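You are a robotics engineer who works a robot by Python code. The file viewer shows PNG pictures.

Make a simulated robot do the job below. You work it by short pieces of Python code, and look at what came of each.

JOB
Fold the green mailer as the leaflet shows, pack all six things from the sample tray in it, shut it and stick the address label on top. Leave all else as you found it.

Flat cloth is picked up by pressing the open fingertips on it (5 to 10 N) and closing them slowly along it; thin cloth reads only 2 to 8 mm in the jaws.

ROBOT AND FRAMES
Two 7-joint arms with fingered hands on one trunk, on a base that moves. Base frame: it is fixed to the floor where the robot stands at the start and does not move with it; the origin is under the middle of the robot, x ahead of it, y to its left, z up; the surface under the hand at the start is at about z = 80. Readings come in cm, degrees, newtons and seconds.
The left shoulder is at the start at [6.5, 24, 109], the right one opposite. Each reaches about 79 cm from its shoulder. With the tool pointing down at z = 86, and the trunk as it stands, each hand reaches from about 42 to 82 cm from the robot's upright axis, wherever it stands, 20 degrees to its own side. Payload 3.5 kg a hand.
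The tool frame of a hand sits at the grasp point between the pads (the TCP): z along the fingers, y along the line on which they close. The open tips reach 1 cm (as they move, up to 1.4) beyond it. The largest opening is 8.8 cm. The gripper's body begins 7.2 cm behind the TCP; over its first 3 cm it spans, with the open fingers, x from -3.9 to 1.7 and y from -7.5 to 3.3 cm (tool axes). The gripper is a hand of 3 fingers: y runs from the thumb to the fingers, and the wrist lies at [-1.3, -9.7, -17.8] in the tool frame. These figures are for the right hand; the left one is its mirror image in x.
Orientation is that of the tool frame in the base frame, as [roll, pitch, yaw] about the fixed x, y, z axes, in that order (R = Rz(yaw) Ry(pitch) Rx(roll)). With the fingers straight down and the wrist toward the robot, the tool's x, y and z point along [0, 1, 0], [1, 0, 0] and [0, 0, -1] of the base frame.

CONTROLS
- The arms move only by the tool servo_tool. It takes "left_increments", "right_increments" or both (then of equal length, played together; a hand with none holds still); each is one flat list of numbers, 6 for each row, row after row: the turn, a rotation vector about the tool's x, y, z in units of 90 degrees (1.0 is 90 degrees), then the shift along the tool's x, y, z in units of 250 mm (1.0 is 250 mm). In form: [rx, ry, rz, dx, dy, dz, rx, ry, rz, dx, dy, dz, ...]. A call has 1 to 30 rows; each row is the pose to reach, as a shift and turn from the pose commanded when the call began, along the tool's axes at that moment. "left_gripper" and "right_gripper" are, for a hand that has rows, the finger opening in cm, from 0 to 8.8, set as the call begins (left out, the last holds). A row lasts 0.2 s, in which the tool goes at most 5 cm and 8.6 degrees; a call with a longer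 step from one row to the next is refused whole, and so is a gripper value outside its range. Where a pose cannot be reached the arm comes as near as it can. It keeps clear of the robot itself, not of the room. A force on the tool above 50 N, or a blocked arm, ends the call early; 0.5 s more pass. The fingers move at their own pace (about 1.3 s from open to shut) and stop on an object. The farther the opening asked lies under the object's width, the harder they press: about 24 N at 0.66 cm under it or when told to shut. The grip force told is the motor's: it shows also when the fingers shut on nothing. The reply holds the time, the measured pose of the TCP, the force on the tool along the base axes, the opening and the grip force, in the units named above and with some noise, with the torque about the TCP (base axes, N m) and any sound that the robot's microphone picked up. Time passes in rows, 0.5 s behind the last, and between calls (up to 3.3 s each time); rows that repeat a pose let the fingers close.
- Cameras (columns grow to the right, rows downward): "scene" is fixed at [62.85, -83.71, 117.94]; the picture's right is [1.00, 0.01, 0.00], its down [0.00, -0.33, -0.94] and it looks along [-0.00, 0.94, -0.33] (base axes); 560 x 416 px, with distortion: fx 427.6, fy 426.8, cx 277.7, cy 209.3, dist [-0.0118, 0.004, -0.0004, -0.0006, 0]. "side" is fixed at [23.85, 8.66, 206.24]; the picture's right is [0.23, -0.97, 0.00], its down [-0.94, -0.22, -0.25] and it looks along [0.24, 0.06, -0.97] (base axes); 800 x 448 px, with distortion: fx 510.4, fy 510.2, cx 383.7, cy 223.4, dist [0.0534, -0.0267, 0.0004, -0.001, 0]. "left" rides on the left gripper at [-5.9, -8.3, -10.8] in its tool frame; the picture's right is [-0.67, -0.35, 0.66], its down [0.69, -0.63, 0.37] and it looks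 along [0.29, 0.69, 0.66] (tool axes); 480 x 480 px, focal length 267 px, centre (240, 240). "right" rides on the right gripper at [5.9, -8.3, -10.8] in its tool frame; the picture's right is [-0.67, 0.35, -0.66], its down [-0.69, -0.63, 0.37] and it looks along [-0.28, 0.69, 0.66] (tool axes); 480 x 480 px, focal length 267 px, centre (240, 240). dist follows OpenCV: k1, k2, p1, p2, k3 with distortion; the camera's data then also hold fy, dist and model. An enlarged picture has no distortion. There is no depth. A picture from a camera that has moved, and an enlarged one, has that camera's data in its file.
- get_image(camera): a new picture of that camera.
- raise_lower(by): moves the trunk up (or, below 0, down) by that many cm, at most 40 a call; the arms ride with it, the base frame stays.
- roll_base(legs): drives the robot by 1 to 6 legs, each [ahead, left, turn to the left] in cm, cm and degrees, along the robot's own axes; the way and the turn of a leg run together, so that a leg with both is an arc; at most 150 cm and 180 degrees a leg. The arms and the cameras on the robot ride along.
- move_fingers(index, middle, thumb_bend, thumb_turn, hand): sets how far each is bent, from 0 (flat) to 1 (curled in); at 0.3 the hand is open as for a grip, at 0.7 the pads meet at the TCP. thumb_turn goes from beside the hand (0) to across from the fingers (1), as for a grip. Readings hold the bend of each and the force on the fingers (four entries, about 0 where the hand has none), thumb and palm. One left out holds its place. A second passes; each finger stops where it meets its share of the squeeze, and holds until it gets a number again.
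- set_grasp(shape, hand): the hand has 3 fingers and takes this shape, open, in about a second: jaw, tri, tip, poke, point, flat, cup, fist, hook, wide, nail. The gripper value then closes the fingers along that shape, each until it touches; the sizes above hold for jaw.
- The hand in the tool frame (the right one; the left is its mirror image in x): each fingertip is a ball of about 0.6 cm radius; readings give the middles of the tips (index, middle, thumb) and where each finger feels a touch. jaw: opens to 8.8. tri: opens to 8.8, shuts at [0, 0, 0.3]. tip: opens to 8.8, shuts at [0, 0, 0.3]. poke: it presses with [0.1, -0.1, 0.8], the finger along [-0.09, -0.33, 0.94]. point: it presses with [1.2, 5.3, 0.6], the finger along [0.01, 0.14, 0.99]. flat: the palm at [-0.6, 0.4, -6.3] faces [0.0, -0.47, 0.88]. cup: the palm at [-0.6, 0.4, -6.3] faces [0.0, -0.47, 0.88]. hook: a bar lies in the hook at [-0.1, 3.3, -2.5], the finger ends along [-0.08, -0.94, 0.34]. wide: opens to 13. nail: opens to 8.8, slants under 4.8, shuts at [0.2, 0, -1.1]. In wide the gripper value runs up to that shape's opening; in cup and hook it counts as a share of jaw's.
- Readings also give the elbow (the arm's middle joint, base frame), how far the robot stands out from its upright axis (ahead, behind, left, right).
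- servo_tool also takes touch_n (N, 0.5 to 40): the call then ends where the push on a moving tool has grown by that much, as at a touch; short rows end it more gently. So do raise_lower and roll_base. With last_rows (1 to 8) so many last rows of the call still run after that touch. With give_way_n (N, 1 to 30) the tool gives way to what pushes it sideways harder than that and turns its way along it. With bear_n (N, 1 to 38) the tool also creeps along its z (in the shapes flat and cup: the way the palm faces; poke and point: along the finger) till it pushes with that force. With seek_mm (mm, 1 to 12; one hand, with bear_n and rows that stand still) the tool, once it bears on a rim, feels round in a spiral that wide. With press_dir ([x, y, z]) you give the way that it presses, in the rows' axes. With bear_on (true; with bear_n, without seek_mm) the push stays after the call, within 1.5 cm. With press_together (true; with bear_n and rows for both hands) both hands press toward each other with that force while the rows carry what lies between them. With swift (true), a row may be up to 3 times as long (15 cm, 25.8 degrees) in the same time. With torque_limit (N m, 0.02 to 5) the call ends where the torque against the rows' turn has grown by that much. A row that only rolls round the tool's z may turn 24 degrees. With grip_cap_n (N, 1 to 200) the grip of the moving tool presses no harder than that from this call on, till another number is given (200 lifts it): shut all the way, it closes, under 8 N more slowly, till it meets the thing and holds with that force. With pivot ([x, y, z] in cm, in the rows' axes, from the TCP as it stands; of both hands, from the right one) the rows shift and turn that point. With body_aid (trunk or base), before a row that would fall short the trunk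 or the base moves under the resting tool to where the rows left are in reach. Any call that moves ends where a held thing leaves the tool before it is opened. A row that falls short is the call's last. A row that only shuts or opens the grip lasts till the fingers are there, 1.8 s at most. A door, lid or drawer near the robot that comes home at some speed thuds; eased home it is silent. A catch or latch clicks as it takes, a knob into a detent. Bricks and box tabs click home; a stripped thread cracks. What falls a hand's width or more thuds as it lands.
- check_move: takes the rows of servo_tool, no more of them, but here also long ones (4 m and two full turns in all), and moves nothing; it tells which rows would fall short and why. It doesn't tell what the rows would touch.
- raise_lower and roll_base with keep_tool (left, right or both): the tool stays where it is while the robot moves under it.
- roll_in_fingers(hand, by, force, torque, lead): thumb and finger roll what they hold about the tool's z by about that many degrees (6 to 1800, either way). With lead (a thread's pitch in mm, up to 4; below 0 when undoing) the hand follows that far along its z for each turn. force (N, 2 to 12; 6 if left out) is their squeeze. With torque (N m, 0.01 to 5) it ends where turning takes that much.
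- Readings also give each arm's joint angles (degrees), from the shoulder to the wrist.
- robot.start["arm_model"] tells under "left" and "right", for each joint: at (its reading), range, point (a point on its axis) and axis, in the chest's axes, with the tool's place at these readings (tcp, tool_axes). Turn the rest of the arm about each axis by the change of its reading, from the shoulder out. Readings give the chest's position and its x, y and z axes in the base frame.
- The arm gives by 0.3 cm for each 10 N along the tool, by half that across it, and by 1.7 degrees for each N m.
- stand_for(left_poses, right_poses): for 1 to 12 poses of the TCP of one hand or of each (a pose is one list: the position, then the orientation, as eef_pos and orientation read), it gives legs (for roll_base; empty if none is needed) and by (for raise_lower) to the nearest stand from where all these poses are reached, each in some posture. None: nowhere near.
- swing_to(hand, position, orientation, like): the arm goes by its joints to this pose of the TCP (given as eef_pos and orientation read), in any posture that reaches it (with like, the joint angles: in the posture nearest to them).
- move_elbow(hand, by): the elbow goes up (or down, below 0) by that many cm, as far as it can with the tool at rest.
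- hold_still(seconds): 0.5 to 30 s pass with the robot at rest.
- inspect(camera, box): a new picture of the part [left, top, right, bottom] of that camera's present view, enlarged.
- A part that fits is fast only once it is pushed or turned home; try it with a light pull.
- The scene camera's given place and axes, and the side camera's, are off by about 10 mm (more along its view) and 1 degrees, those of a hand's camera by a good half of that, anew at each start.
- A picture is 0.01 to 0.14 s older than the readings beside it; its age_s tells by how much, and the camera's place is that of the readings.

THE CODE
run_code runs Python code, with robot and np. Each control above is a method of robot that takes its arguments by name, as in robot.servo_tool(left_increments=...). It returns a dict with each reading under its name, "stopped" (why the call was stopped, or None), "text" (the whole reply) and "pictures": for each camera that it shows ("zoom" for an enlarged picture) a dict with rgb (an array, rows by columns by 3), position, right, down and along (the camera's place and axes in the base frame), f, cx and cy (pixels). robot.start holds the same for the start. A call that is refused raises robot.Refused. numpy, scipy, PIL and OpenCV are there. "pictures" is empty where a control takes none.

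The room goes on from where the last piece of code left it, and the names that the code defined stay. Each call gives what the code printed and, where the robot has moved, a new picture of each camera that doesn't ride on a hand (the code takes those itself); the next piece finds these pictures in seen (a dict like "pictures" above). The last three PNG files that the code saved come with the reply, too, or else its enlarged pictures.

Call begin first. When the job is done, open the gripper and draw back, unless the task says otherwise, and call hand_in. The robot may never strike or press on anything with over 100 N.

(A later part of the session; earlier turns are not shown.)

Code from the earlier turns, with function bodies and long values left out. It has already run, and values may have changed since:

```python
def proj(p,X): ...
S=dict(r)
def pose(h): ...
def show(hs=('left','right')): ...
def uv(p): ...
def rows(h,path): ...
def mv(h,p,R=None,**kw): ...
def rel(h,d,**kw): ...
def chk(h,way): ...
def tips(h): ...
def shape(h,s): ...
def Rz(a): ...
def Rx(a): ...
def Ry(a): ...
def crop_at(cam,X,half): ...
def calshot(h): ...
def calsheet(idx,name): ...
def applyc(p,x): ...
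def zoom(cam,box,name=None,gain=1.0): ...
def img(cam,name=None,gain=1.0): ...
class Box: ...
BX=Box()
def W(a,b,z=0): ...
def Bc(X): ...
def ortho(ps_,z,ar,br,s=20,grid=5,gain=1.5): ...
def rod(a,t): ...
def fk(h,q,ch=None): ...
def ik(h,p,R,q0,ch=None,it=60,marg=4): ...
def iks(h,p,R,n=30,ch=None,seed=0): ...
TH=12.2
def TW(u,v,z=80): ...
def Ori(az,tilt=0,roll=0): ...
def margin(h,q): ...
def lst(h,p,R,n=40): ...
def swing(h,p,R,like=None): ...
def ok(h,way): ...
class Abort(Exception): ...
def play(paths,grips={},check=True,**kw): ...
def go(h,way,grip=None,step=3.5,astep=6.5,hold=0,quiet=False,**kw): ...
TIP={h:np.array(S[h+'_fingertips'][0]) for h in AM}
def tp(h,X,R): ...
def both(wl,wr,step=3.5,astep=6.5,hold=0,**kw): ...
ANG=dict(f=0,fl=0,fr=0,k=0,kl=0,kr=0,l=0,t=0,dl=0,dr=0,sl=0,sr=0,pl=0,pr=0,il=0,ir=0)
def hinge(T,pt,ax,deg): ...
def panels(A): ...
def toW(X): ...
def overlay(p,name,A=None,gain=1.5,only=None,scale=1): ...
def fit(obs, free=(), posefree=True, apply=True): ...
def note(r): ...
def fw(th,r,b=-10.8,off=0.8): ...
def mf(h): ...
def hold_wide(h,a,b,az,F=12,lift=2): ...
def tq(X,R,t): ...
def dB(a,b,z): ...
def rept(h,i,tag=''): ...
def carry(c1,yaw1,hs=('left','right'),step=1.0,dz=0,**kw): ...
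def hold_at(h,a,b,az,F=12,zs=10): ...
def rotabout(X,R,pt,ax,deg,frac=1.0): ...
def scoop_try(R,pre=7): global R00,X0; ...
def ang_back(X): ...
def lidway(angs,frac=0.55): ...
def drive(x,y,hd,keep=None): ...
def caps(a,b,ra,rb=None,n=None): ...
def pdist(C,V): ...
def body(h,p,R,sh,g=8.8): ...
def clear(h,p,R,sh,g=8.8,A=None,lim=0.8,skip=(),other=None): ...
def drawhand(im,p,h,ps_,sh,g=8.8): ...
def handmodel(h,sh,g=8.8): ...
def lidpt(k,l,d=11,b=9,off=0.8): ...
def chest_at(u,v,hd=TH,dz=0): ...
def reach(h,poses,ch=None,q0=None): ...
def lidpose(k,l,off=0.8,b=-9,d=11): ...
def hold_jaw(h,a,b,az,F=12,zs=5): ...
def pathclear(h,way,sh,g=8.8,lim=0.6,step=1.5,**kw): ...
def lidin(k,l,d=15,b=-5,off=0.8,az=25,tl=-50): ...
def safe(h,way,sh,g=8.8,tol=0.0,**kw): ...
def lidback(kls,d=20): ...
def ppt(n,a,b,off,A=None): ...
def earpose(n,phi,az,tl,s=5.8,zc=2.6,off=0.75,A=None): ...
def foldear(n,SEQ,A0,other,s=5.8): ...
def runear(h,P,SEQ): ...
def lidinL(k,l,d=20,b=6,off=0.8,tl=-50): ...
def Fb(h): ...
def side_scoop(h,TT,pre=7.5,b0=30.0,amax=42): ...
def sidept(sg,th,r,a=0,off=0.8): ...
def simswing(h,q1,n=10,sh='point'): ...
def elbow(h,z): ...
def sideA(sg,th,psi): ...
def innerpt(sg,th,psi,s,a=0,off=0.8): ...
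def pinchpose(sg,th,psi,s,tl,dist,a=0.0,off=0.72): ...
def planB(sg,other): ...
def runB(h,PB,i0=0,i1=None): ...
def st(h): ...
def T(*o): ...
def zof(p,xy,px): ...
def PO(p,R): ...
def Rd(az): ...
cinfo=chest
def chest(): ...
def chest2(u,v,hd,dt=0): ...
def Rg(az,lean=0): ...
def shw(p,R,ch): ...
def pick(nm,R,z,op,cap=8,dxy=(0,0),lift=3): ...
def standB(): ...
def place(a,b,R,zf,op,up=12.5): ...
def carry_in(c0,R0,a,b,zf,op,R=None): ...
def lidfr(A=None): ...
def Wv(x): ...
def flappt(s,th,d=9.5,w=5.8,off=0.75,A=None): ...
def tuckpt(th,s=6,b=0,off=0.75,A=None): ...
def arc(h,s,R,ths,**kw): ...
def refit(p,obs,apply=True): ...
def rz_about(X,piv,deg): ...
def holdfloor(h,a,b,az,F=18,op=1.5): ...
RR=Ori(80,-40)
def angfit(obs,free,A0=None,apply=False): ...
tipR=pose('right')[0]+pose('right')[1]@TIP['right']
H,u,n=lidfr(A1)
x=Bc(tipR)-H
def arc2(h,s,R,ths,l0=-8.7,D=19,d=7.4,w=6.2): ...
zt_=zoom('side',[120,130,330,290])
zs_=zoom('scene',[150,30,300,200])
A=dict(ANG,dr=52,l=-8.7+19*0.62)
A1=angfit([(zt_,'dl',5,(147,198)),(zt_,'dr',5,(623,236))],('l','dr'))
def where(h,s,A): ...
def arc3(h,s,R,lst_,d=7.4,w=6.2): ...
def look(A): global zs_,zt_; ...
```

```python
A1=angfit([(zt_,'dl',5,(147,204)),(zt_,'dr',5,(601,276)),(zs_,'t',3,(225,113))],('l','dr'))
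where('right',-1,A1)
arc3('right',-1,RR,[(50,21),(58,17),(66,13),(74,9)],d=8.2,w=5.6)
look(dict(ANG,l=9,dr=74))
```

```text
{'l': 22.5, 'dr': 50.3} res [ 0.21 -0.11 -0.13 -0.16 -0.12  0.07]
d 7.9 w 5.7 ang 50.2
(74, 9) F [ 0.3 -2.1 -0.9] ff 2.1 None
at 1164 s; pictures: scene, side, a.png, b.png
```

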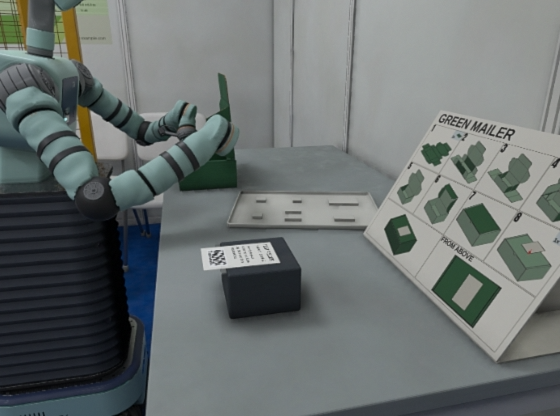

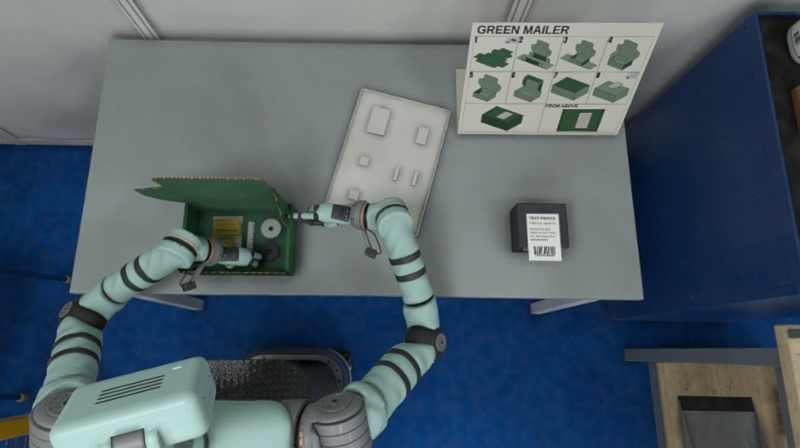

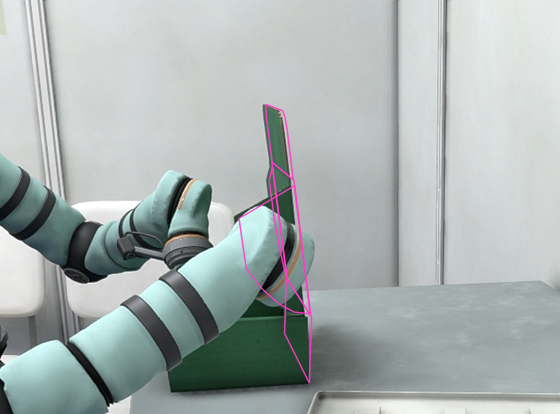

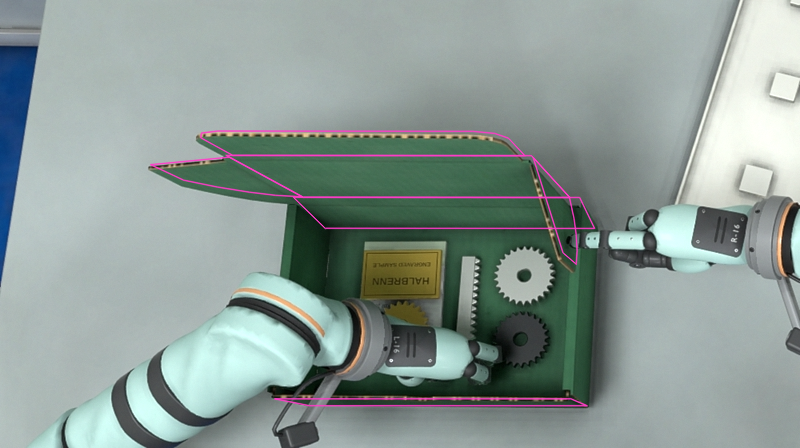

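```python
A=dict(ANG,l=3,dr=115); print(clear('right',*tp('right',flappt(-1,115,d=8.2,w=5.6,A=A),RR),'point',A=A,lim=1.5))
arc3('right',-1,RR,[(82,7),(90,5),(98,4),(106,3),(115,3)],d=8.2,w=5.6)
zt0=zoom('side',[120,130,330,290]); overlay(zt0,'c.png',A=A,only=('k','l','t','dl','dr','f'))
arc3('right',-1,RR,[(105,3),(95,3),(85,3),(75,3),(65,3)],d=8.2,w=5.6)
p,R=pose('right'); go('right',[(p+(W(-1,-8,2)-W(0,0,0)),R)])
look(dict(ANG,l=0,dr=80))
```

```text
[(-0.0, 'tip', 'dr'), (0.8, 'index', 'dr')]
(115, 3) F [-0.2 -2.5 -0.2] ff 1.9 None
(65, 3) F [-0.3  0.1 -0.1] ff 0.1 None
at 1171 s; pictures: scene, side, c.png, a.png, b.png
```

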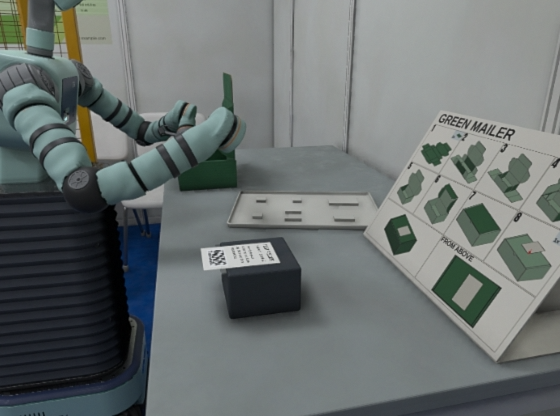

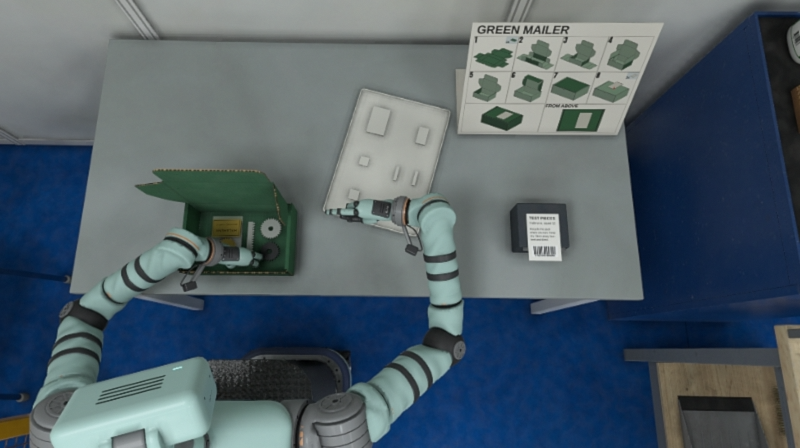

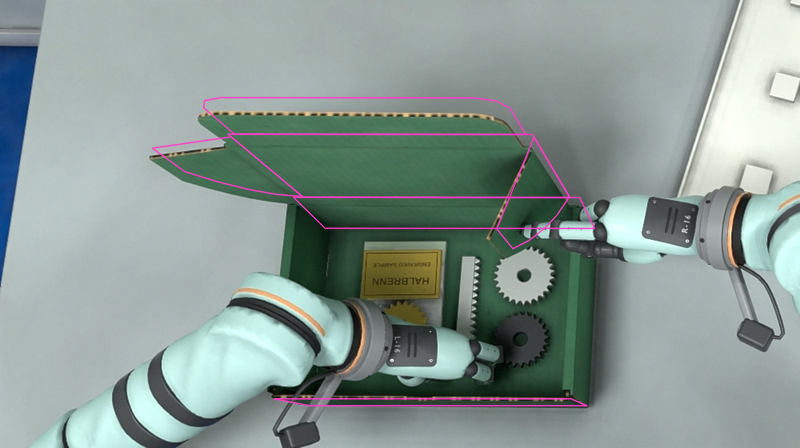

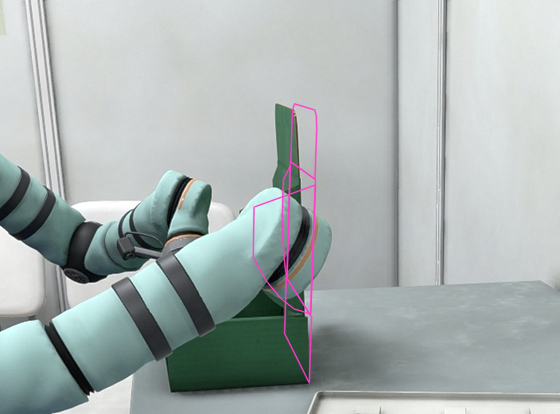

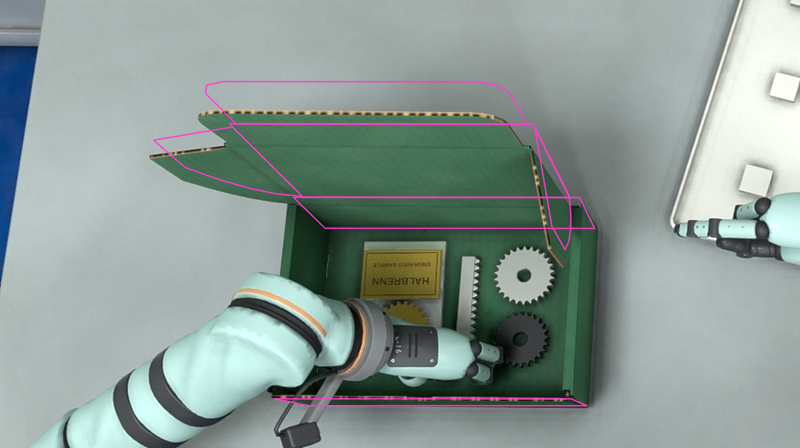

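```python
angfit([(zt0,'dl',5,(149,157)),(zt0,'dr',5,(488,238))],('l','dr'))
angfit([(zt_,'dl',5,(149,157)),(zt_,'dr',5,(549,250)),(zt_,'dr',4,(563,267)),(zs_,'t',3,(277,104))],('l','dr'),apply=True)
p,R=pose('left')
shapeL='jaw'
wayL=[(W(-5.4,-1.2,3),R),(W(-5.4,-1.2,13),R),(W(-5,24,18),Ori(-70,-10))]
pathclear('left',wayL,'jaw',1.5,lim=1.0)
go('left',wayL[:1],step=1); go('left',wayL[1:])
shape('left','point'); shape('right','jaw')
wayR=[(W(-6,-20,18),Ori(75,-10)),(W(-5.4,-1.2,13),Ori(85,0))]
safe('right',wayR+[(W(-5.4,-1.2,2.4),Ori(85,0))],'jaw',1.5); reach('right',wayR+[(W(-5.4,-1.2,1.2),Ori(85,0))])
go('right',wayR[:1],grip=1.5); go('right',wayR[1:])
holdfloor('right',-5.4,-1.2,85)
look(ANG)
```

```text
{'l': 6.9, 'dr': 120.8} res [ 0.14  0.13  0.07 -0.12]
{'l': 6.2, 'dr': 82.3} res [ 0.16 -0.04 -0.04 -0.28 -0.06 -0.46 -0.35 -0.11]
pathclear {('index', 'base'): (0.9, 0), ('middle', 'base'): (0.9, 0)}
OFF left 0.61 0.0
pathclear {}
right err 0.0 [ 45.  67. -14. 125. 125. -84.   6.] elb [ 94. -12.] 102.0 sh-wr 32
right err 0.0 [ 74.  38. -48. 112. 106. -88.  22.] elb [78.  1.] 101.0 sh-wr 38
right err 0.0 [ 59.  33. -51. 107.  90. -81.   9.] elb [78. -3.] 93.0 sh-wr 39
STOPPED stopped in row 6 (right hand): the force on the tool changed by as much as was asked; the commanded pose now lies on the row's line, as far along as the tool got
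[-5.37 -1.04  1.32] [-1.4, -1.9, 19.4] [3.6, 0.1, 0.0, 0.0, 15.5, 0.0] 1.34 None
at 1190 s; pictures: scene, side, a.png, b.png
```

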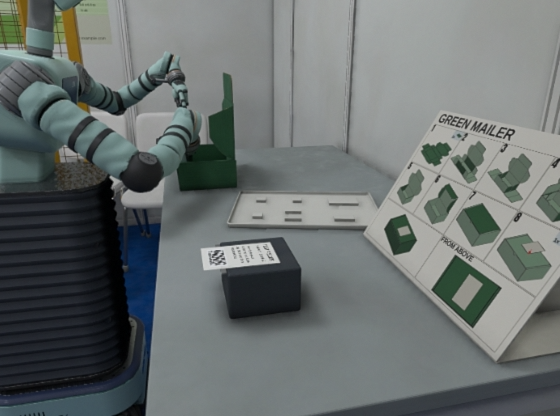

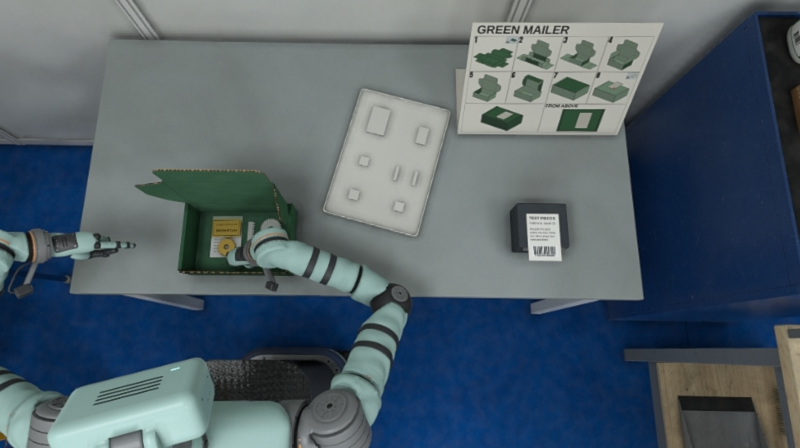

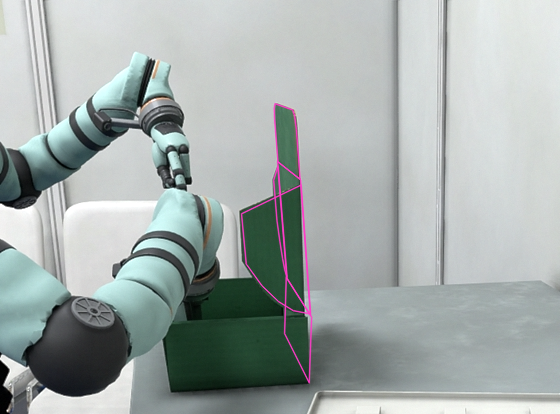

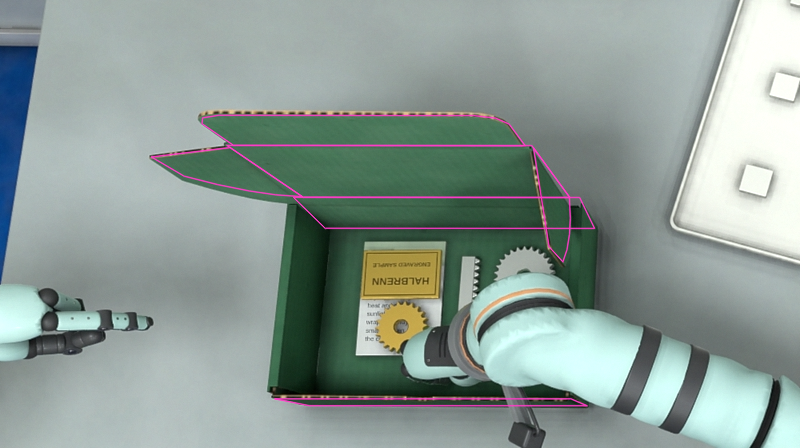

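```python
RLf=Ori(-80,-40)
pre=[tp('left',flappt(1,0,d=7.6,w=11,off=2.8),RLf),tp('left',flappt(1,0,d=7.6,w=6.1,off=2.8),RLf)]
safe('left',pre,'point'); reach('left',pre); go('left',pre); print(uv(np.array(S['left_elbow'])),S['left_elbow'][2],S['left_joint angles'])
arc3('left',1,RLf,[(0,6.2),(8,12),(16,17),(25,20)],d=7.6,w=6.1)
arc3('left',1,RLf,[(35,21),(45,20)],d=7.6,w=6.1)
look(dict(ANG,l=20,dl=45))
```

```text
pathclear {}
left err 0.0 [  54.   44.    2.   51.  151. -116.  -41.] elb [ 3. -6.] 97.0 sh-wr 56
left err 0.0 [  51.   41.    2.   61.  145. -107.  -39.] elb [ 5. -6.] 95.0 sh-wr 54
[ 4.78 -6.15] 94.24 [50.3, 40.4, 2.9, 63.0, 143.8, -107.3, -38.2]
(25, 20) F [2.7 0.4 0.9] ff 2.3 None
(45, 20) F [1.6 1.1 0.4] ff 1.5 None
at 1197 s; pictures: scene, side, a.png, b.png
```

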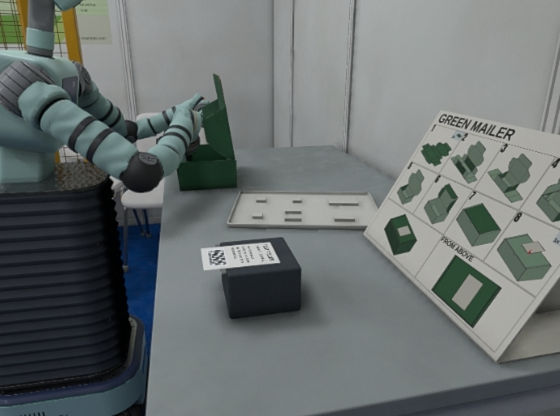

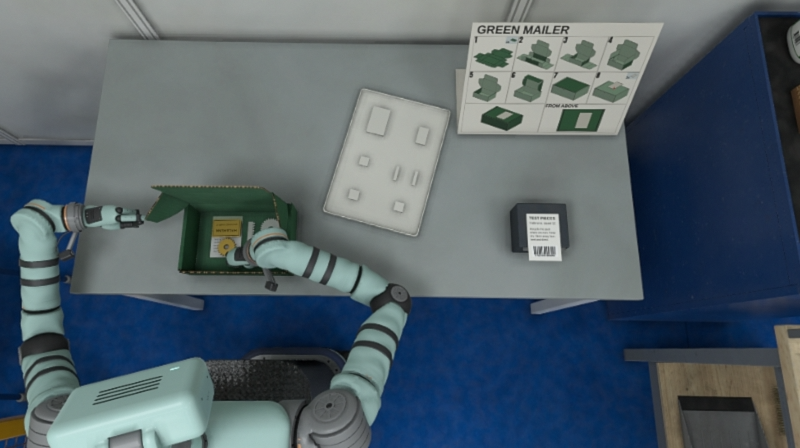

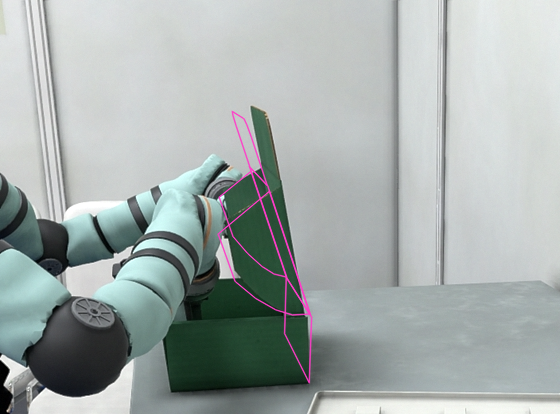

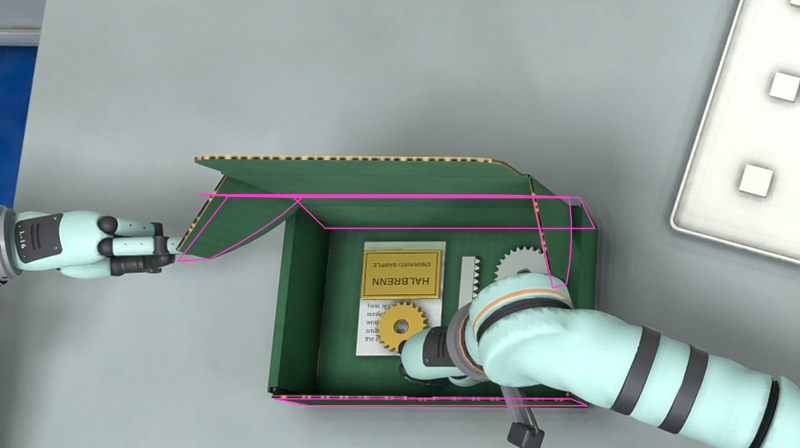

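```python
A1=angfit([(zt_,'dl',5,(177,251)),(zt_,'dl',4,(210,259)),(zs_,'t',3,(251,107)),(zt_,'dr',6,(529,177))],('l','dl'))
where('left',1,A1)
arc3('left',1,RLf,[(55,13),(65,11),(75,8),(85,6)],d=7.8,w=5.9)
look(dict(ANG,l=6,dl=85)); zt0=zt_
```

```text
{'l': 14.3, 'dl': 49.6} res [ 0.26 -0.12  0.18 -0.39 -0.25 -0.08  0.25 -0.12]
d 7.1 w 6.7 ang 49.0
(85, 6) F [ 0.2  1.7 -0.8] ff 1.4 None
at 1200 s; pictures: scene, side, a.png, b.png
```

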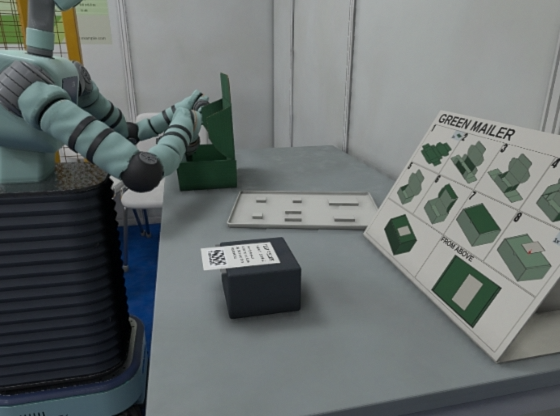

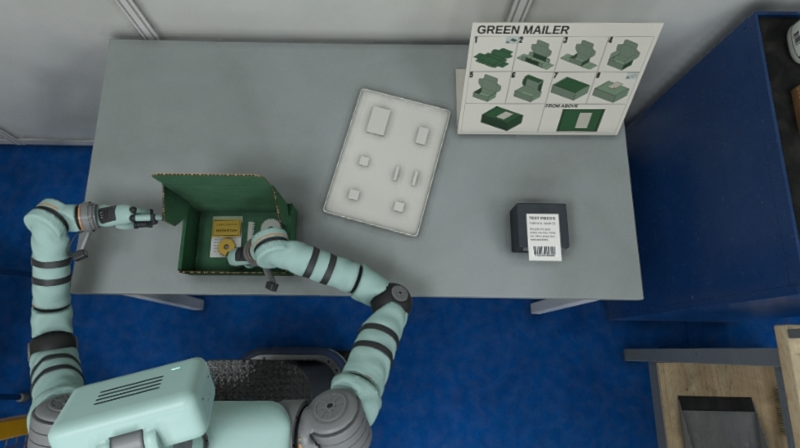

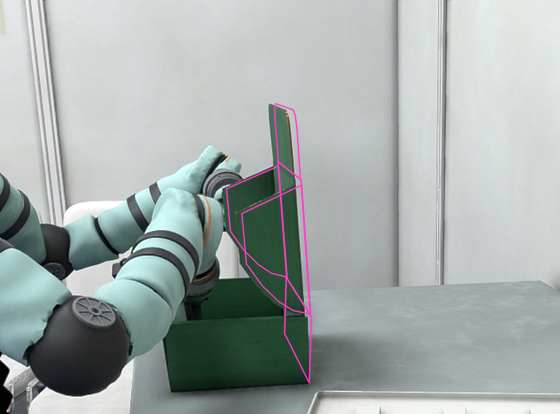

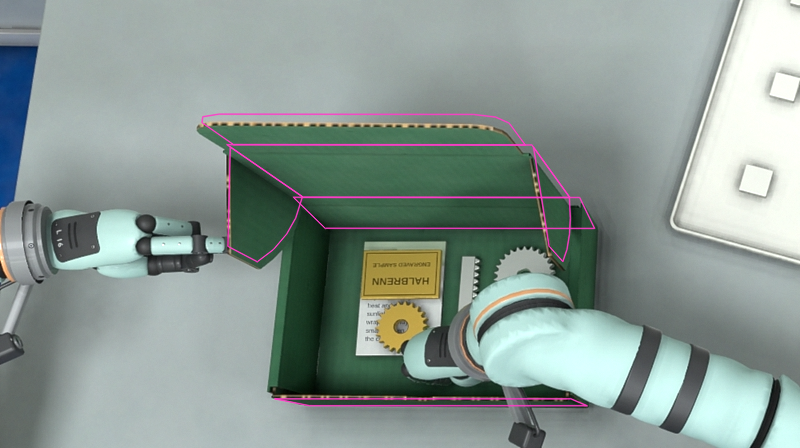

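```python
arc3('left',1,RLf,[(93,6),(101,6),(110,6),(118,6)],d=7.8,w=5.8)
zt0=zoom('side',[120,130,330,290]); overlay(zt0,'c.png',A=dict(ANG,l=6,dl=118),only=('k','l','t','dl','dr','f'))
arc3('left',1,RLf,[(105,6),(95,6),(85,6),(75,6),(65,6)],d=7.8,w=5.8)
p,R=pose('left'); go('left',[(p+(W(-3,8,3)-W(0,0,0)),R)])
look(dict(ANG,l=7,dl=82))
```

```text
(118, 6) F [-0.4  1.9  0.7] ff 1.9 None
(65, 6) F [-0.1 -0.2  0.2] ff 0.1 None
at 1206 s; pictures: scene, side, c.png, a.png, b.png
```

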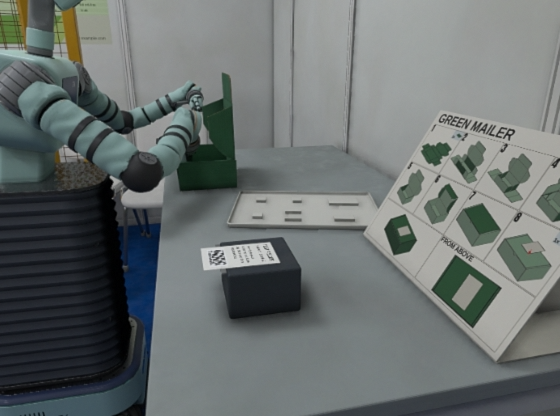

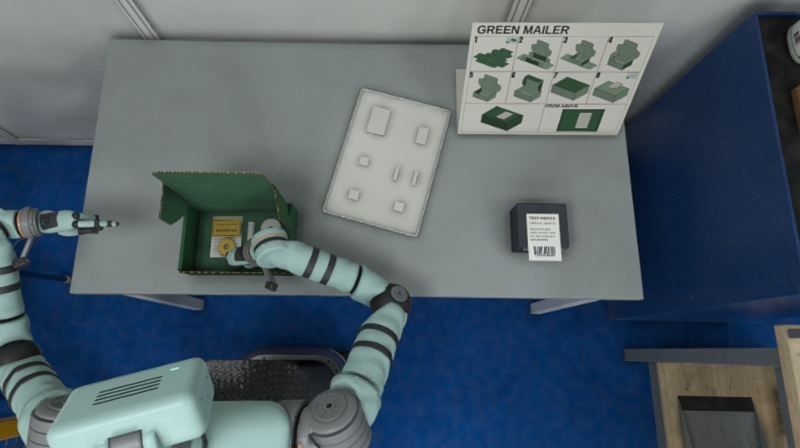

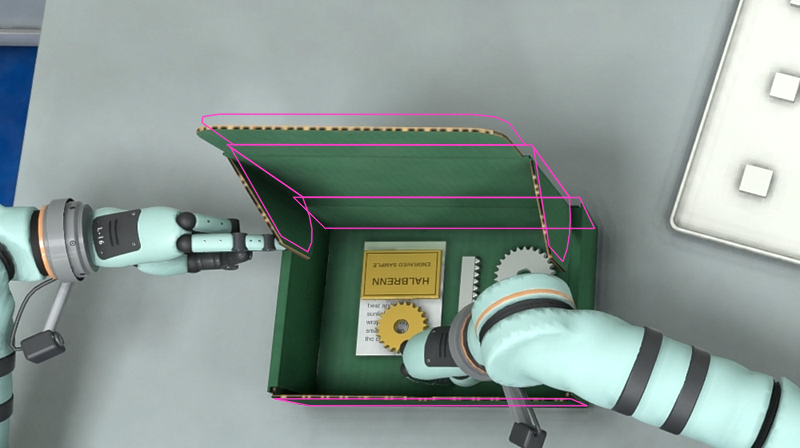

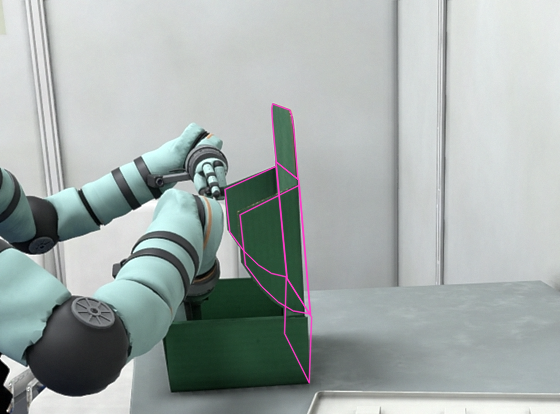

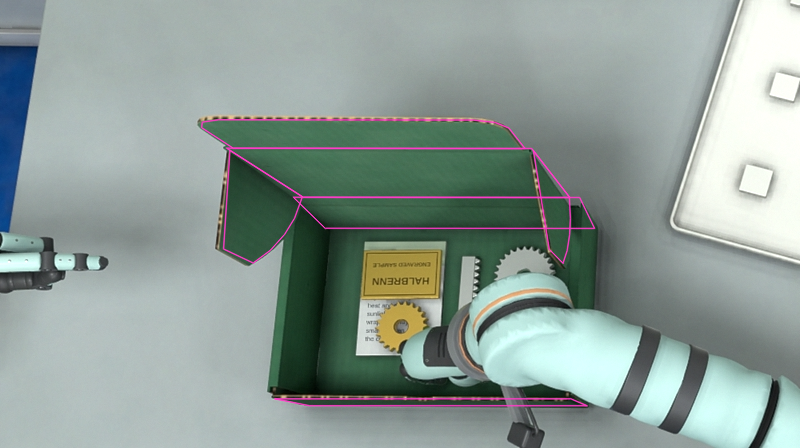

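```python
ANG.update(l=7,dl=80,dr=82)
def Rsup(h,phi,up):
    s=-1 if h=='left' else 1
    z=np.array([np.cos(np.radians(up))*np.cos(np.radians(phi)),s*np.cos(np.radians(up))*np.sin(np.radians(phi)),np.sin(np.radians(up))])
    x=np.array([0,0,s*1.0]); x=x-z*(x@z); x/=np.linalg.norm(x); y=np.cross(z,x)
    return Rz(BX.yaw)@np.column_stack([x,y,z])
def lidpt2(d,b,off,A=None):
    H,u,n=lidfr(A); return Wv(H+d*u+np.array([0,b,0.])+off*n)
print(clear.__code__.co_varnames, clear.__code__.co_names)
A=dict(ANG,l=9)
for phi,up in [(35,25),(35,15),(20,25),(45,25)]:
    R=Rsup('left',phi,up); ps_=tp('left',lidpt2(13.8,0,0.75,A),R)
    print(phi,up,[clear('left',*ps_,'point',A=dict(A,t=t),lim=1.2) for t in (0,90,102)])
    lst('left',*ps_,n=20)
```

```text
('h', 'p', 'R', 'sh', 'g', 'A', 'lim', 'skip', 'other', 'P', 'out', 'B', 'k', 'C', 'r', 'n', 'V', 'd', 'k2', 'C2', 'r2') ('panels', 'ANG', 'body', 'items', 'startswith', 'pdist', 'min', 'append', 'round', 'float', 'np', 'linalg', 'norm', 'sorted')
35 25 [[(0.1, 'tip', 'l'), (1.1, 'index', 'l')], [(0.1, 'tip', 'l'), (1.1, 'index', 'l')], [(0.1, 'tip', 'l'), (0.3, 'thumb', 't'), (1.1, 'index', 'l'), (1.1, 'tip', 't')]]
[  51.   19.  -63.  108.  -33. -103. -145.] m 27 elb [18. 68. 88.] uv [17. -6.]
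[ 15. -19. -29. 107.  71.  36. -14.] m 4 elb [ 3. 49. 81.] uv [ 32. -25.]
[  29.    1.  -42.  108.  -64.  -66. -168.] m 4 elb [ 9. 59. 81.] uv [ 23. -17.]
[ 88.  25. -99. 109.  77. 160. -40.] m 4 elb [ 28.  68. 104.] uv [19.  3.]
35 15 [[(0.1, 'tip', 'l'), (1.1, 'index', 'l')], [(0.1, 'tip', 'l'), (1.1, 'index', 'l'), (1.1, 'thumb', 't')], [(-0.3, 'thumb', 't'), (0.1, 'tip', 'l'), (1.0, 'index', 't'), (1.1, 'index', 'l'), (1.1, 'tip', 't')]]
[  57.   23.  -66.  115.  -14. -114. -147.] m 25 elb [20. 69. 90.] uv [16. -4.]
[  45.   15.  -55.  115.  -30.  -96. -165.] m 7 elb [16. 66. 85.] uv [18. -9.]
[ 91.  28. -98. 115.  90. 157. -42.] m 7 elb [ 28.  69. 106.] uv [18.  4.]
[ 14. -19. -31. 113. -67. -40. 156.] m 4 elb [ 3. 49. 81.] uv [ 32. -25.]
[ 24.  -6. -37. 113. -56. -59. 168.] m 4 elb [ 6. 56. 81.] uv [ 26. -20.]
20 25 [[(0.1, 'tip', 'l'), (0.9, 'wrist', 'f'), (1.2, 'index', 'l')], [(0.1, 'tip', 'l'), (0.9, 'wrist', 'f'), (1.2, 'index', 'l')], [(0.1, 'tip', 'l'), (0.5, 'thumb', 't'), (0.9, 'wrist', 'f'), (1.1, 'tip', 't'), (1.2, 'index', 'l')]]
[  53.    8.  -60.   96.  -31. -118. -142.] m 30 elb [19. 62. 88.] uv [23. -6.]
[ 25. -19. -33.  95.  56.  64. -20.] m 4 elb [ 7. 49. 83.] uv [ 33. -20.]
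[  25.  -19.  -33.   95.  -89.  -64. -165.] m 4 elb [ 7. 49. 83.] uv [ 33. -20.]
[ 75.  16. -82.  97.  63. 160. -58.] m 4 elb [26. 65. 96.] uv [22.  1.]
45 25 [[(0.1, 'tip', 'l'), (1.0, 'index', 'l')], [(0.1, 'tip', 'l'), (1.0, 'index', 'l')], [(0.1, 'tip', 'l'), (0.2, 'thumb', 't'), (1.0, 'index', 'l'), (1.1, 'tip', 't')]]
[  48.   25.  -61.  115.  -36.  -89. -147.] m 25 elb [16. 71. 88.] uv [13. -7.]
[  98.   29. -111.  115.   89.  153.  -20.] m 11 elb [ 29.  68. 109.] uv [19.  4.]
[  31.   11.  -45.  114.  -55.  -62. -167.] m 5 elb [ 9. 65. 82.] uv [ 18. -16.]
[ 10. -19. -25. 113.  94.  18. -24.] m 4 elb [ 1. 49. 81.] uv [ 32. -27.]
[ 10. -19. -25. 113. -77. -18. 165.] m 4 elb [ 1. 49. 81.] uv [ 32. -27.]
at 1206 s; pictures: none, as the robot has not moved
```

```python
def Rsup2(phi,up,roll):
    # left hand; finger direction: phi to the right, up degrees; roll 0 = y up, 90 = y to the right
    z=np.array([np.cos(np.radians(up))*np.cos(np.radians(phi)),-np.cos(np.radians(up))*np.sin(np.radians(phi)),np.sin(np.radians(up))])
    y=np.array([0,0,1.0]); y=y-z*(y@z); y/=np.linalg.norm(y); x=np.cross(y,z)
    return Rz(BX.yaw)@np.column_stack([x,y,z])@Rz(roll)
print((Rz(-BX.yaw)@Rsup2(0,0,90)))
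qL=np.array(S['left_joint angles']); A=dict(ANG,l=10); res=[]
for phi in (-15,0,15):
  for up in (0,10,20):
    for roll in (50,70,90):
      for b0 in (-3,0):
        R=Rsup2(phi,up,roll); ps_=tp('left',lidpt2(13.6,b0,0.75,A),R)
        cl=[c for c in clear('left',*ps_,'point',A=dict(A,t=92),lim=3) if not (c[1] in('tip','index') and c[2]=='l')]
        m=min(cl) if cl else (3,'','')
        if m[0]>0.4:
            q,e=ik('left',*ps_,qL,it=100); res.append((m,phi,up,roll,b0,round(e,1),np.round(q)))
for r in sorted(res,key=lambda r:-r[0][0]): print(r)
```

```text
[[ 0. -0.  1.]
 [ 0. -1.  0.]
 [ 1.  0.  0.]]
((0.9, 'middle', 't'), -15, 20, 70, -3, np.float64(0.0), array([  15.,   -6.,  -18.,  119.,   38.,   -8., -124.]))
at 1206 s; pictures: none, as the robot has not moved
```

```python
A=dict(ANG,l=10)
for phi,up,roll in [(0,15,90),(-10,15,80),(10,10,90),(0,10,70),(30,15,-90),(30,10,-90),(25,10,-70),(25,15,-60)]:
    R=Rsup2(phi,up,roll); p=lidpt2(13.2,0,1.05,A)
    cl=[c for c in clear('left',p,R,'jaw',0.0,A=dict(A,t=98),lim=2) if not (c[2]=='l')]
    print((phi,up,roll),cl[:4]); lst('left',p,R,n=14)
```

```text
(0, 15, 90) [(0.2, 'middle', 't'), (0.7, 'palm', 't'), (1.5, 'thumb', 't')]
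[  24.    4.  -17.  123.   33.  -37. -100.] m 21 elb [ 7. 62. 80.] uv [ 21. -19.]
[ 36.  29. -35. 124.  -7. -34. -40.] m 20 elb [11. 74. 86.] uv [  9. -12.]
[ 44.  39. -45. 125. -19. -40. -15.] m 19 elb [13. 78. 90.] uv [ 6. -9.]
[ 47.  42. -48. 125. 136.  43. 149.] m 19 elb [14. 79. 92.] uv [ 5. -8.]
[  22.   -6.  -12.  123.   43.  -43. -115.] m 17 elb [ 6. 57. 80.] uv [ 25. -20.]
[  19.  -19.   -6.  123. -156.   52.   24.] m 4 elb [ 5. 51. 81.] uv [ 31. -22.]
[  22.   -5.  -13.  123. -160.   42.   46.] m 4 elb [ 6. 58. 80.] uv [ 25. -20.]
(-10, 15, 80) [(-0.1, 'middle', 't'), (0.4, 'palm', 't'), (1.8, 'index', 't'), (1.8, 'thumb', 't')]
[ 26.   9. -27. 121. -14. -28. -52.] m 23 elb [ 7. 64. 81.] uv [ 18. -18.]
[ 39.  29. -43. 122. -32. -46.  -6.] m 22 elb [12. 74. 86.] uv [ 10. -11.]
[  95.   46. -105.  123.  -10. -101.   63.] m 21 elb [ 25.  77. 111.] uv [10.  2.]
[ 41.  31. -46. 122. 122.  49. 153.] m 19 elb [13. 75. 87.] uv [  9. -10.]
[  19.   -9.  -17.  121.   22.  -27. -104.] m 14 elb [ 5. 55. 80.] uv [ 27. -22.]
[  16.  -17.  -13.  121. -160.   31.   43.] m 4 elb [ 4. 51. 81.] uv [ 30. -24.]
[  16.  -19.  -12.  121.   39.  -32. -126.] m 4 elb [ 4. 50. 81.] uv [ 31. -24.]
(10, 10, 90) [(-0.4, 'middle', 't'), (0.4, 'palm', 't'), (1.0, 'thumb', 't'), (1.6, 'index', 't')]
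[ 29.  15. -17. 123.  50. -41. -96.] m 21 elb [ 9. 68. 82.] uv [ 15. -15.]
[ 44.  44. -41. 124.  -2. -28. -26.] m 20 elb [12. 80. 92.] uv [ 4. -9.]
[ 54.  52. -53. 125. -19. -32.   1.] m 19 elb [14. 83. 97.] uv [ 2. -7.]
[ 63.  57. -63. 125. -27. -38.  18.] m 19 elb [ 16.  84. 101.] uv [ 1. -5.]
[  25.   -8.   -4.  123.   63.  -61. -115.] m 15 elb [ 8. 56. 81.] uv [ 26. -19.]
[  27.    8.  -13.  123. -149.   46.   53.] m 15 elb [ 8. 64. 81.] uv [ 18. -17.]
[  33.   26.  -24.  124. -159.   33.   84.] m 5 elb [10. 73. 84.] uv [ 11. -13.]
[  25.  -19.    3.  123. -153.   71.   19.] m 4 elb [ 8. 51. 82.] uv [ 31. -20.]
(0, 10, 70) [(-0.9, 'middle', 't'), (0.2, 'palm', 't'), (0.7, 'index', 't'), (1.9, 'thumb', 't')]
[ 23.   4. -18. 121.  34. -23. -90.] m 23 elb [ 6. 62. 80.] uv [ 20. -19.]
[ 29.  19. -27. 121.  -8. -21. -39.] m 23 elb [ 8. 69. 82.] uv [ 14. -16.]
[ 37.  32. -39. 122. -34. -30.   4.] m 22 elb [11. 75. 86.] uv [  8. -12.]
[ 106.   48. -119.  123.  101.  101. -153.] m 19 elb [ 25.  76. 115.] uv [11.  2.]
[  19.  -11.  -10.  121.   56.  -35. -116.] m 12 elb [ 5. 54. 80.] uv [ 27. -22.]
[  22.    0.  -16.  121. -152.   26.   69.] m 12 elb [ 6. 60. 80.] uv [ 22. -20.]
[ 36.  31. -38. 122. 131.  29. 168.] m 4 elb [11. 75. 86.] uv [  9. -12.]
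(30, 15, -90) [(1.0, 'thumb', 't'), (1.3, 'index', 't'), (1.6, 'palm', 't')]
[  55.   27.  -61.  116.  -14. -112. -149.] m 23 elb [19. 72. 90.] uv [13. -5.]
[  44.   19.  -50.  115.  -29.  -95. -165.] m 7 elb [15. 68. 86.] uv [16. -9.]
[ 17. -19. -23. 114. -64. -40. 153.] m 4 elb [ 4. 49. 82.] uv [ 32. -24.]
[ 26.  -3. -32. 114. -53. -61. 168.] m 4 elb [ 7. 58. 81.] uv [ 25. -19.]
[  95.   34. -102.  116.   93.  160.  -38.] m 4 elb [ 28.  71. 109.] uv [16.  4.]
(30, 10, -90) [(0.5, 'thumb', 't'), (0.9, 'palm', 't'), (1.0, 'index', 't')]
[  59.   29.  -63.  118.   -3. -118. -148.] m 24 elb [20. 73. 92.] uv [13. -3.]
[ 28.  -0. -34. 117. -43. -69. 163.] m 9 elb [ 9. 59. 81.] uv [ 24. -17.]
[  47.   21.  -51.  118.  -20. -102. -167.] m 5 elb [16. 69. 87.] uv [15. -8.]
[ 18. -19. -24. 116. -55. -45. 144.] m 4 elb [ 4. 50. 82.] uv [ 32. -23.]
(25, 10, -70) [(-0.1, 'index', 't'), (0.3, 'palm', 't'), (1.4, 'thumb', 't'), (1.9, 'wrist', 'f')]
[ 30.   4. -38. 111. -60. -70. 164.] m 8 elb [ 9. 61. 81.] uv [ 22. -16.]
[  55.   26.  -63.  112.  -23. -114. -166.] m 6 elb [19. 71. 90.] uv [14. -5.]
[ 17. -19. -23. 110.  74.  37. -46.] m 4 elb [ 4. 49. 82.] uv [ 32. -24.]
[ 17. -19. -23. 110. -87. -37. 153.] m 4 elb [ 4. 49. 82.] uv [ 32. -24.]
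(25, 15, -60) [(-1.1, 'wrist', 'f'), (-0.0, 'index', 't'), (0.7, 'palm', 't'), (1.7, 'middle', 't')]
[  63.   30.  -74.  107.  -21. -124. -155.] m 17 elb [21. 72. 94.] uv [13. -2.]
[ 19. -13. -24. 105.  54.  40. -29.] m 10 elb [ 5. 52. 81.] uv [ 29. -22.]
at 1206 s; pictures: none, as the robot has not moved
```

```python
p,R=pose('right')
wayR=[(W(-5.4,-1.2,3),R),(W(-5.8,-1.2,13),R),(W(-6,-22,20),Ori(70,-10))]
pathclear('right',wayR,'jaw',1.5,lim=0.8)
go('right',wayR[:1],step=1); go('right',wayR[1:])
shape('right','point'); shape('left','jaw')
go('left',[(TW(10,22,104),Ori(-50,-40))],grip=0,grip_cap_n=200)
t=TW(50,-43); drive(t[0],t[1],TH); cinfo(); show(); print(uv(pose('left')[0]),S['left_joint angles'])
RS=Rsup2(30,15,-90)
wayL=[(TW(14,16,104),Ori(-30,-55)),(TW(14,18,103),Rsup2(30,-15,-45)),(TW(15,18,102),RS),(W(-3.5,20,21),RS),(W(-3.5,5,21),RS),(W(2,0,21.3),RS)]
pathclear('left',wayL,'jaw',0,lim=1.5); reach('left',wayL); print(ok('left',wayL))
```

```text
pathclear {}
OFF right 0.71 0.1
[-10.9, 27.86, 12.2] None
robot uv [ 49.99 -42.95] 12.2 chest uv [ 49.93 -39.41] z 109.94 pitch 11.7 travel [-17.9, 27.6] [59.5, 25.6, 55.6, 58.2]
left p [37.65, 73.68, 103.81] o [139.8, 0.0, 53.0] F [-0.3, -0.3, 0.4] w 0.0 ff [0.1, 0.0, 0.1, 0.0, 0.0, 0.0] elb [0.35, 78.21, 95.44]
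right p [34.22, 18.35, 99.95] o [169.9, 0.0, 172.8] F [0.2, -0.2, -0.3] w 0.01 ff [0.1, 0.0, 0.0, 0.0, 0.0, 0.0] elb [20.82, -17.22, 103.49]
[15.47 14.18] [36.3, 54.3, 17.7, 90.8, 126.4, -81.5, -17.4]
pathclear {}
left err 0.0 [ 28.  41.  25. 103. 100. -58. -18.] elb [  7. -24.] 89.0 sh-wr 41
left err 0.0 [ 29.  17.  29. 111.  58. -42.  28.] elb [ 17. -23.] 83.0 sh-wr 38
left err 0.0 [ 37.  -9.  42. 113.  48. -43.  61.] elb [ 31. -21.] 83.0 sh-wr 37
left err 0.0 [ 17. -19.  26. 132.  39. -40.  68.] elb [ 35. -31.] 81.0 sh-wr 29
left err 0.0 [  8. -19. -10. 128. -31. -28. 118.] elb [ 36. -35.] 81.0 sh-wr 31
left err 0.0 [ 20. -19. -11. 114. -50. -31. 138.] elb [ 37. -30.] 82.0 sh-wr 37
True
at 1216 s; pictures: scene, side
```

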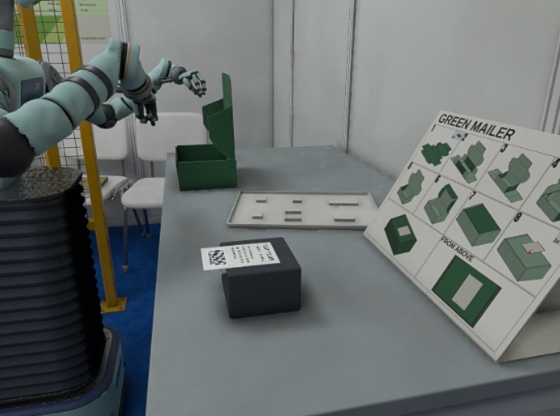

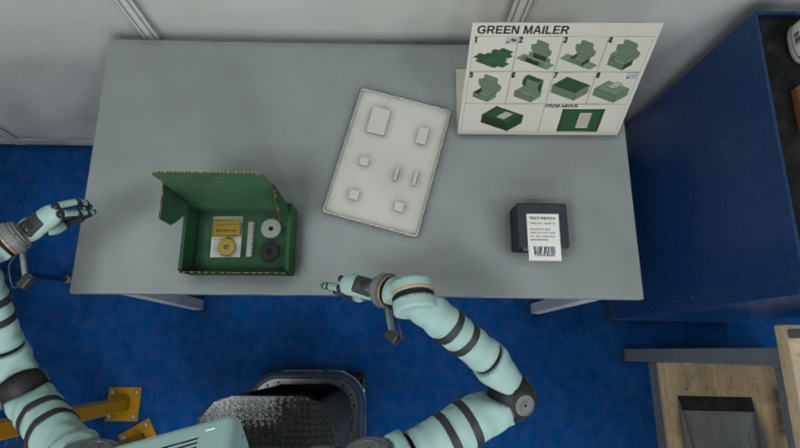

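```python
pT=TW(20,18,103)
lst('left',pT,RS,n=30)
qF,e=ik('left',lidpt2(13.2,0,1.05,dict(ANG,l=9)),RS,np.array([55,27,-61,116,-14,-112,-149.]),it=150); print('final',qF,e)
reach('left',[(lidpt2(13.2,0,1.05,dict(ANG,l=9)),RS),(W(-3.5,3,21),RS),(W(-3.5,20,21),RS),(pT,RS)],q0=qF)
```

```text
[ 24.  42. -10. 115. 134.  48. -25.] m 29 elb [-3. 73. 88.] uv [  7. -25.]
[ 25.  10.  12. 116.   3. -33. 120.] m 28 elb [ 0. 60. 81.] uv [ 21. -25.]
[ 41.  71. -44. 117. 123.  72.   3.] m 27 elb [ -1.  81. 101.] uv [  0. -22.]
[  51.   76.  -57.  117.  -14.  -78. -128.] m 27 elb [  1.  82. 105.] uv [ -0. -20.]
[ 27.   3.  18. 116.  12. -33. 103.] m 26 elb [ 2. 56. 81.] uv [ 25. -25.]
[ 23.  27.   1. 115. -15. -39. 155.] m 17 elb [-2. 67. 84.] uv [ 13. -26.]
[ 35. -14.  34. 116.  35. -39.  67.] m 9 elb [ 6. 48. 83.] uv [ 34. -22.]
[115. -19. 140. 116.  61. -93.   7.] m 4 elb [ 21.  40. 110.] uv [45. -9.]
[  26.   50.  -16.  116.  -22.  -54. -168.] m 4 elb [-3. 76. 91.] uv [  5. -25.]
final [  59.81   37.28  -59.27  106.57  -11.86  -97.45 -144.27] 0.00015734812820310937
left err 0.0 [  60.   37.  -59.  107.  -12.  -97. -144.] elb [ 15. -11.] 95.0 sh-wr 40
left err 0.0 [  48.   43.  -59.  129.  -14. -109. -146.] elb [ 10. -16.] 92.0 sh-wr 31
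left err 0.0 [  35.   79.  -51.  133.  -17.  -90. -127.] elb [ -2. -25.] 103.0 sh-wr 29
left err 0.0 [  48.   74.  -52.  117.  -15.  -76. -131.] elb [ -0. -21.] 103.0 sh-wr 36
at 1216 s; pictures: none, as the robot has not moved
```

```python
pT=TW(17,21,104)
q1,e=ik('left',pT,RS,np.array([48,74,-52,117,-15,-76,-131.]),it=150); print(q1,e)
simswing('left',q1,n=12,sh='jaw')
```

```text
[  50.71   75.94  -52.78  109.29  -17.02  -67.61 -129.77] 0.005416913322566627
tcp [15. 14.] 104.0 wr [0. 3.] 112.0 elb [  3. -21.] 95.0 []
tcp [15. 16.] 101.0 wr [3. 4.] 112.0 elb [  3. -21.] 96.0 []
tcp [13. 18.] 98.0 wr [6. 4.] 111.0 elb [  2. -20.] 97.0 []
tcp [11. 20.] 97.0 wr [8. 5.] 111.0 elb [  2. -20.] 98.0 []
tcp [ 8. 21.] 96.0 wr [10.  5.] 110.0 elb [  2. -20.] 99.0 []
tcp [ 7. 22.] 97.0 wr [12.  6.] 108.0 elb [  2. -20.] 100.0 []
tcp [ 6. 23.] 99.0 wr [14.  5.] 107.0 elb [  1. -20.] 101.0 []
tcp [ 7. 23.] 101.0 wr [15.  5.] 105.0 elb [  1. -20.] 101.0 []
tcp [ 8. 23.] 103.0 wr [16.  4.] 104.0 elb [  1. -20.] 102.0 []
tcp [11. 23.] 104.0 wr [17.  4.] 102.0 elb [  0. -20.] 103.0 []
tcp [14. 22.] 104.0 wr [17.  3.] 100.0 elb [  0. -20.] 104.0 []
tcp [17. 21.] 104.0 wr [17.  2.] 98.0 elb [ -0. -20.] 105.0 []
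at 1216 s; pictures: none, as the robot has not moved
```

```python
swing('left',pT,RS,like=[float(x) for x in q1]); print(uv(np.array(S['left_elbow'])),S['left_elbow'][2])
A=dict(ANG,l=8); pS=lidpt2(13.4,0,1.0,A); oth=body('left',pS,RS,'jaw',0.0)
for az,tl in [(30,-5),(30,5),(45,0),(20,0)]:
    R=Ori(az,tl); print(az,tl)
    for t_ in (0,20,45,70,90,102):
        A2=dict(A,t=t_); ps_=tp('right',tuckpt(t_,6.2,0,0.75,A2),R)
        print('   ',t_,[c for c in clear('right',*ps_,'point',A=A2,lim=1.2,other=oth) if c[1]!='tip'])
    print(ok('right',[tp('right',tuckpt(0,6.2,-14,2.2,A)+[0,0,5],R),tp('right',tuckpt(0,6.2,0,2.2,A)+[0,0,5],R)]+[tp('right',tuckpt(t_,6.2,0,0.75,A),R) for t_ in (0,45,102)]))
print([clear('left',pS,RS,'jaw',0.0,A=dict(A,t=t_),lim=1.5) for t_ in (0,90,102)])
```

```text
Traceback (most recent call last):
  File "code190", line 1, in <module>
    swing('left',pT,RS,like=[float(x) for x in q1]); print(uv(np.array(S['left_elbow'])),S['left_elbow'][2])
    ~~~~~^^^^^^^^^^^^^^^^^^^^^^^^^^^^^^^^^^^^^^^^^^
  File "code20", line 5, in swing
    r=upd(robot.swing_to(**a));note(r);print(r['stopped'],S[h+'_joint angles']);return r
          ~~~~~~~~~~~~~~^^^^^
Refused: it found no way there; nothing moved
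at 1216 s; pictures: scene, side
```

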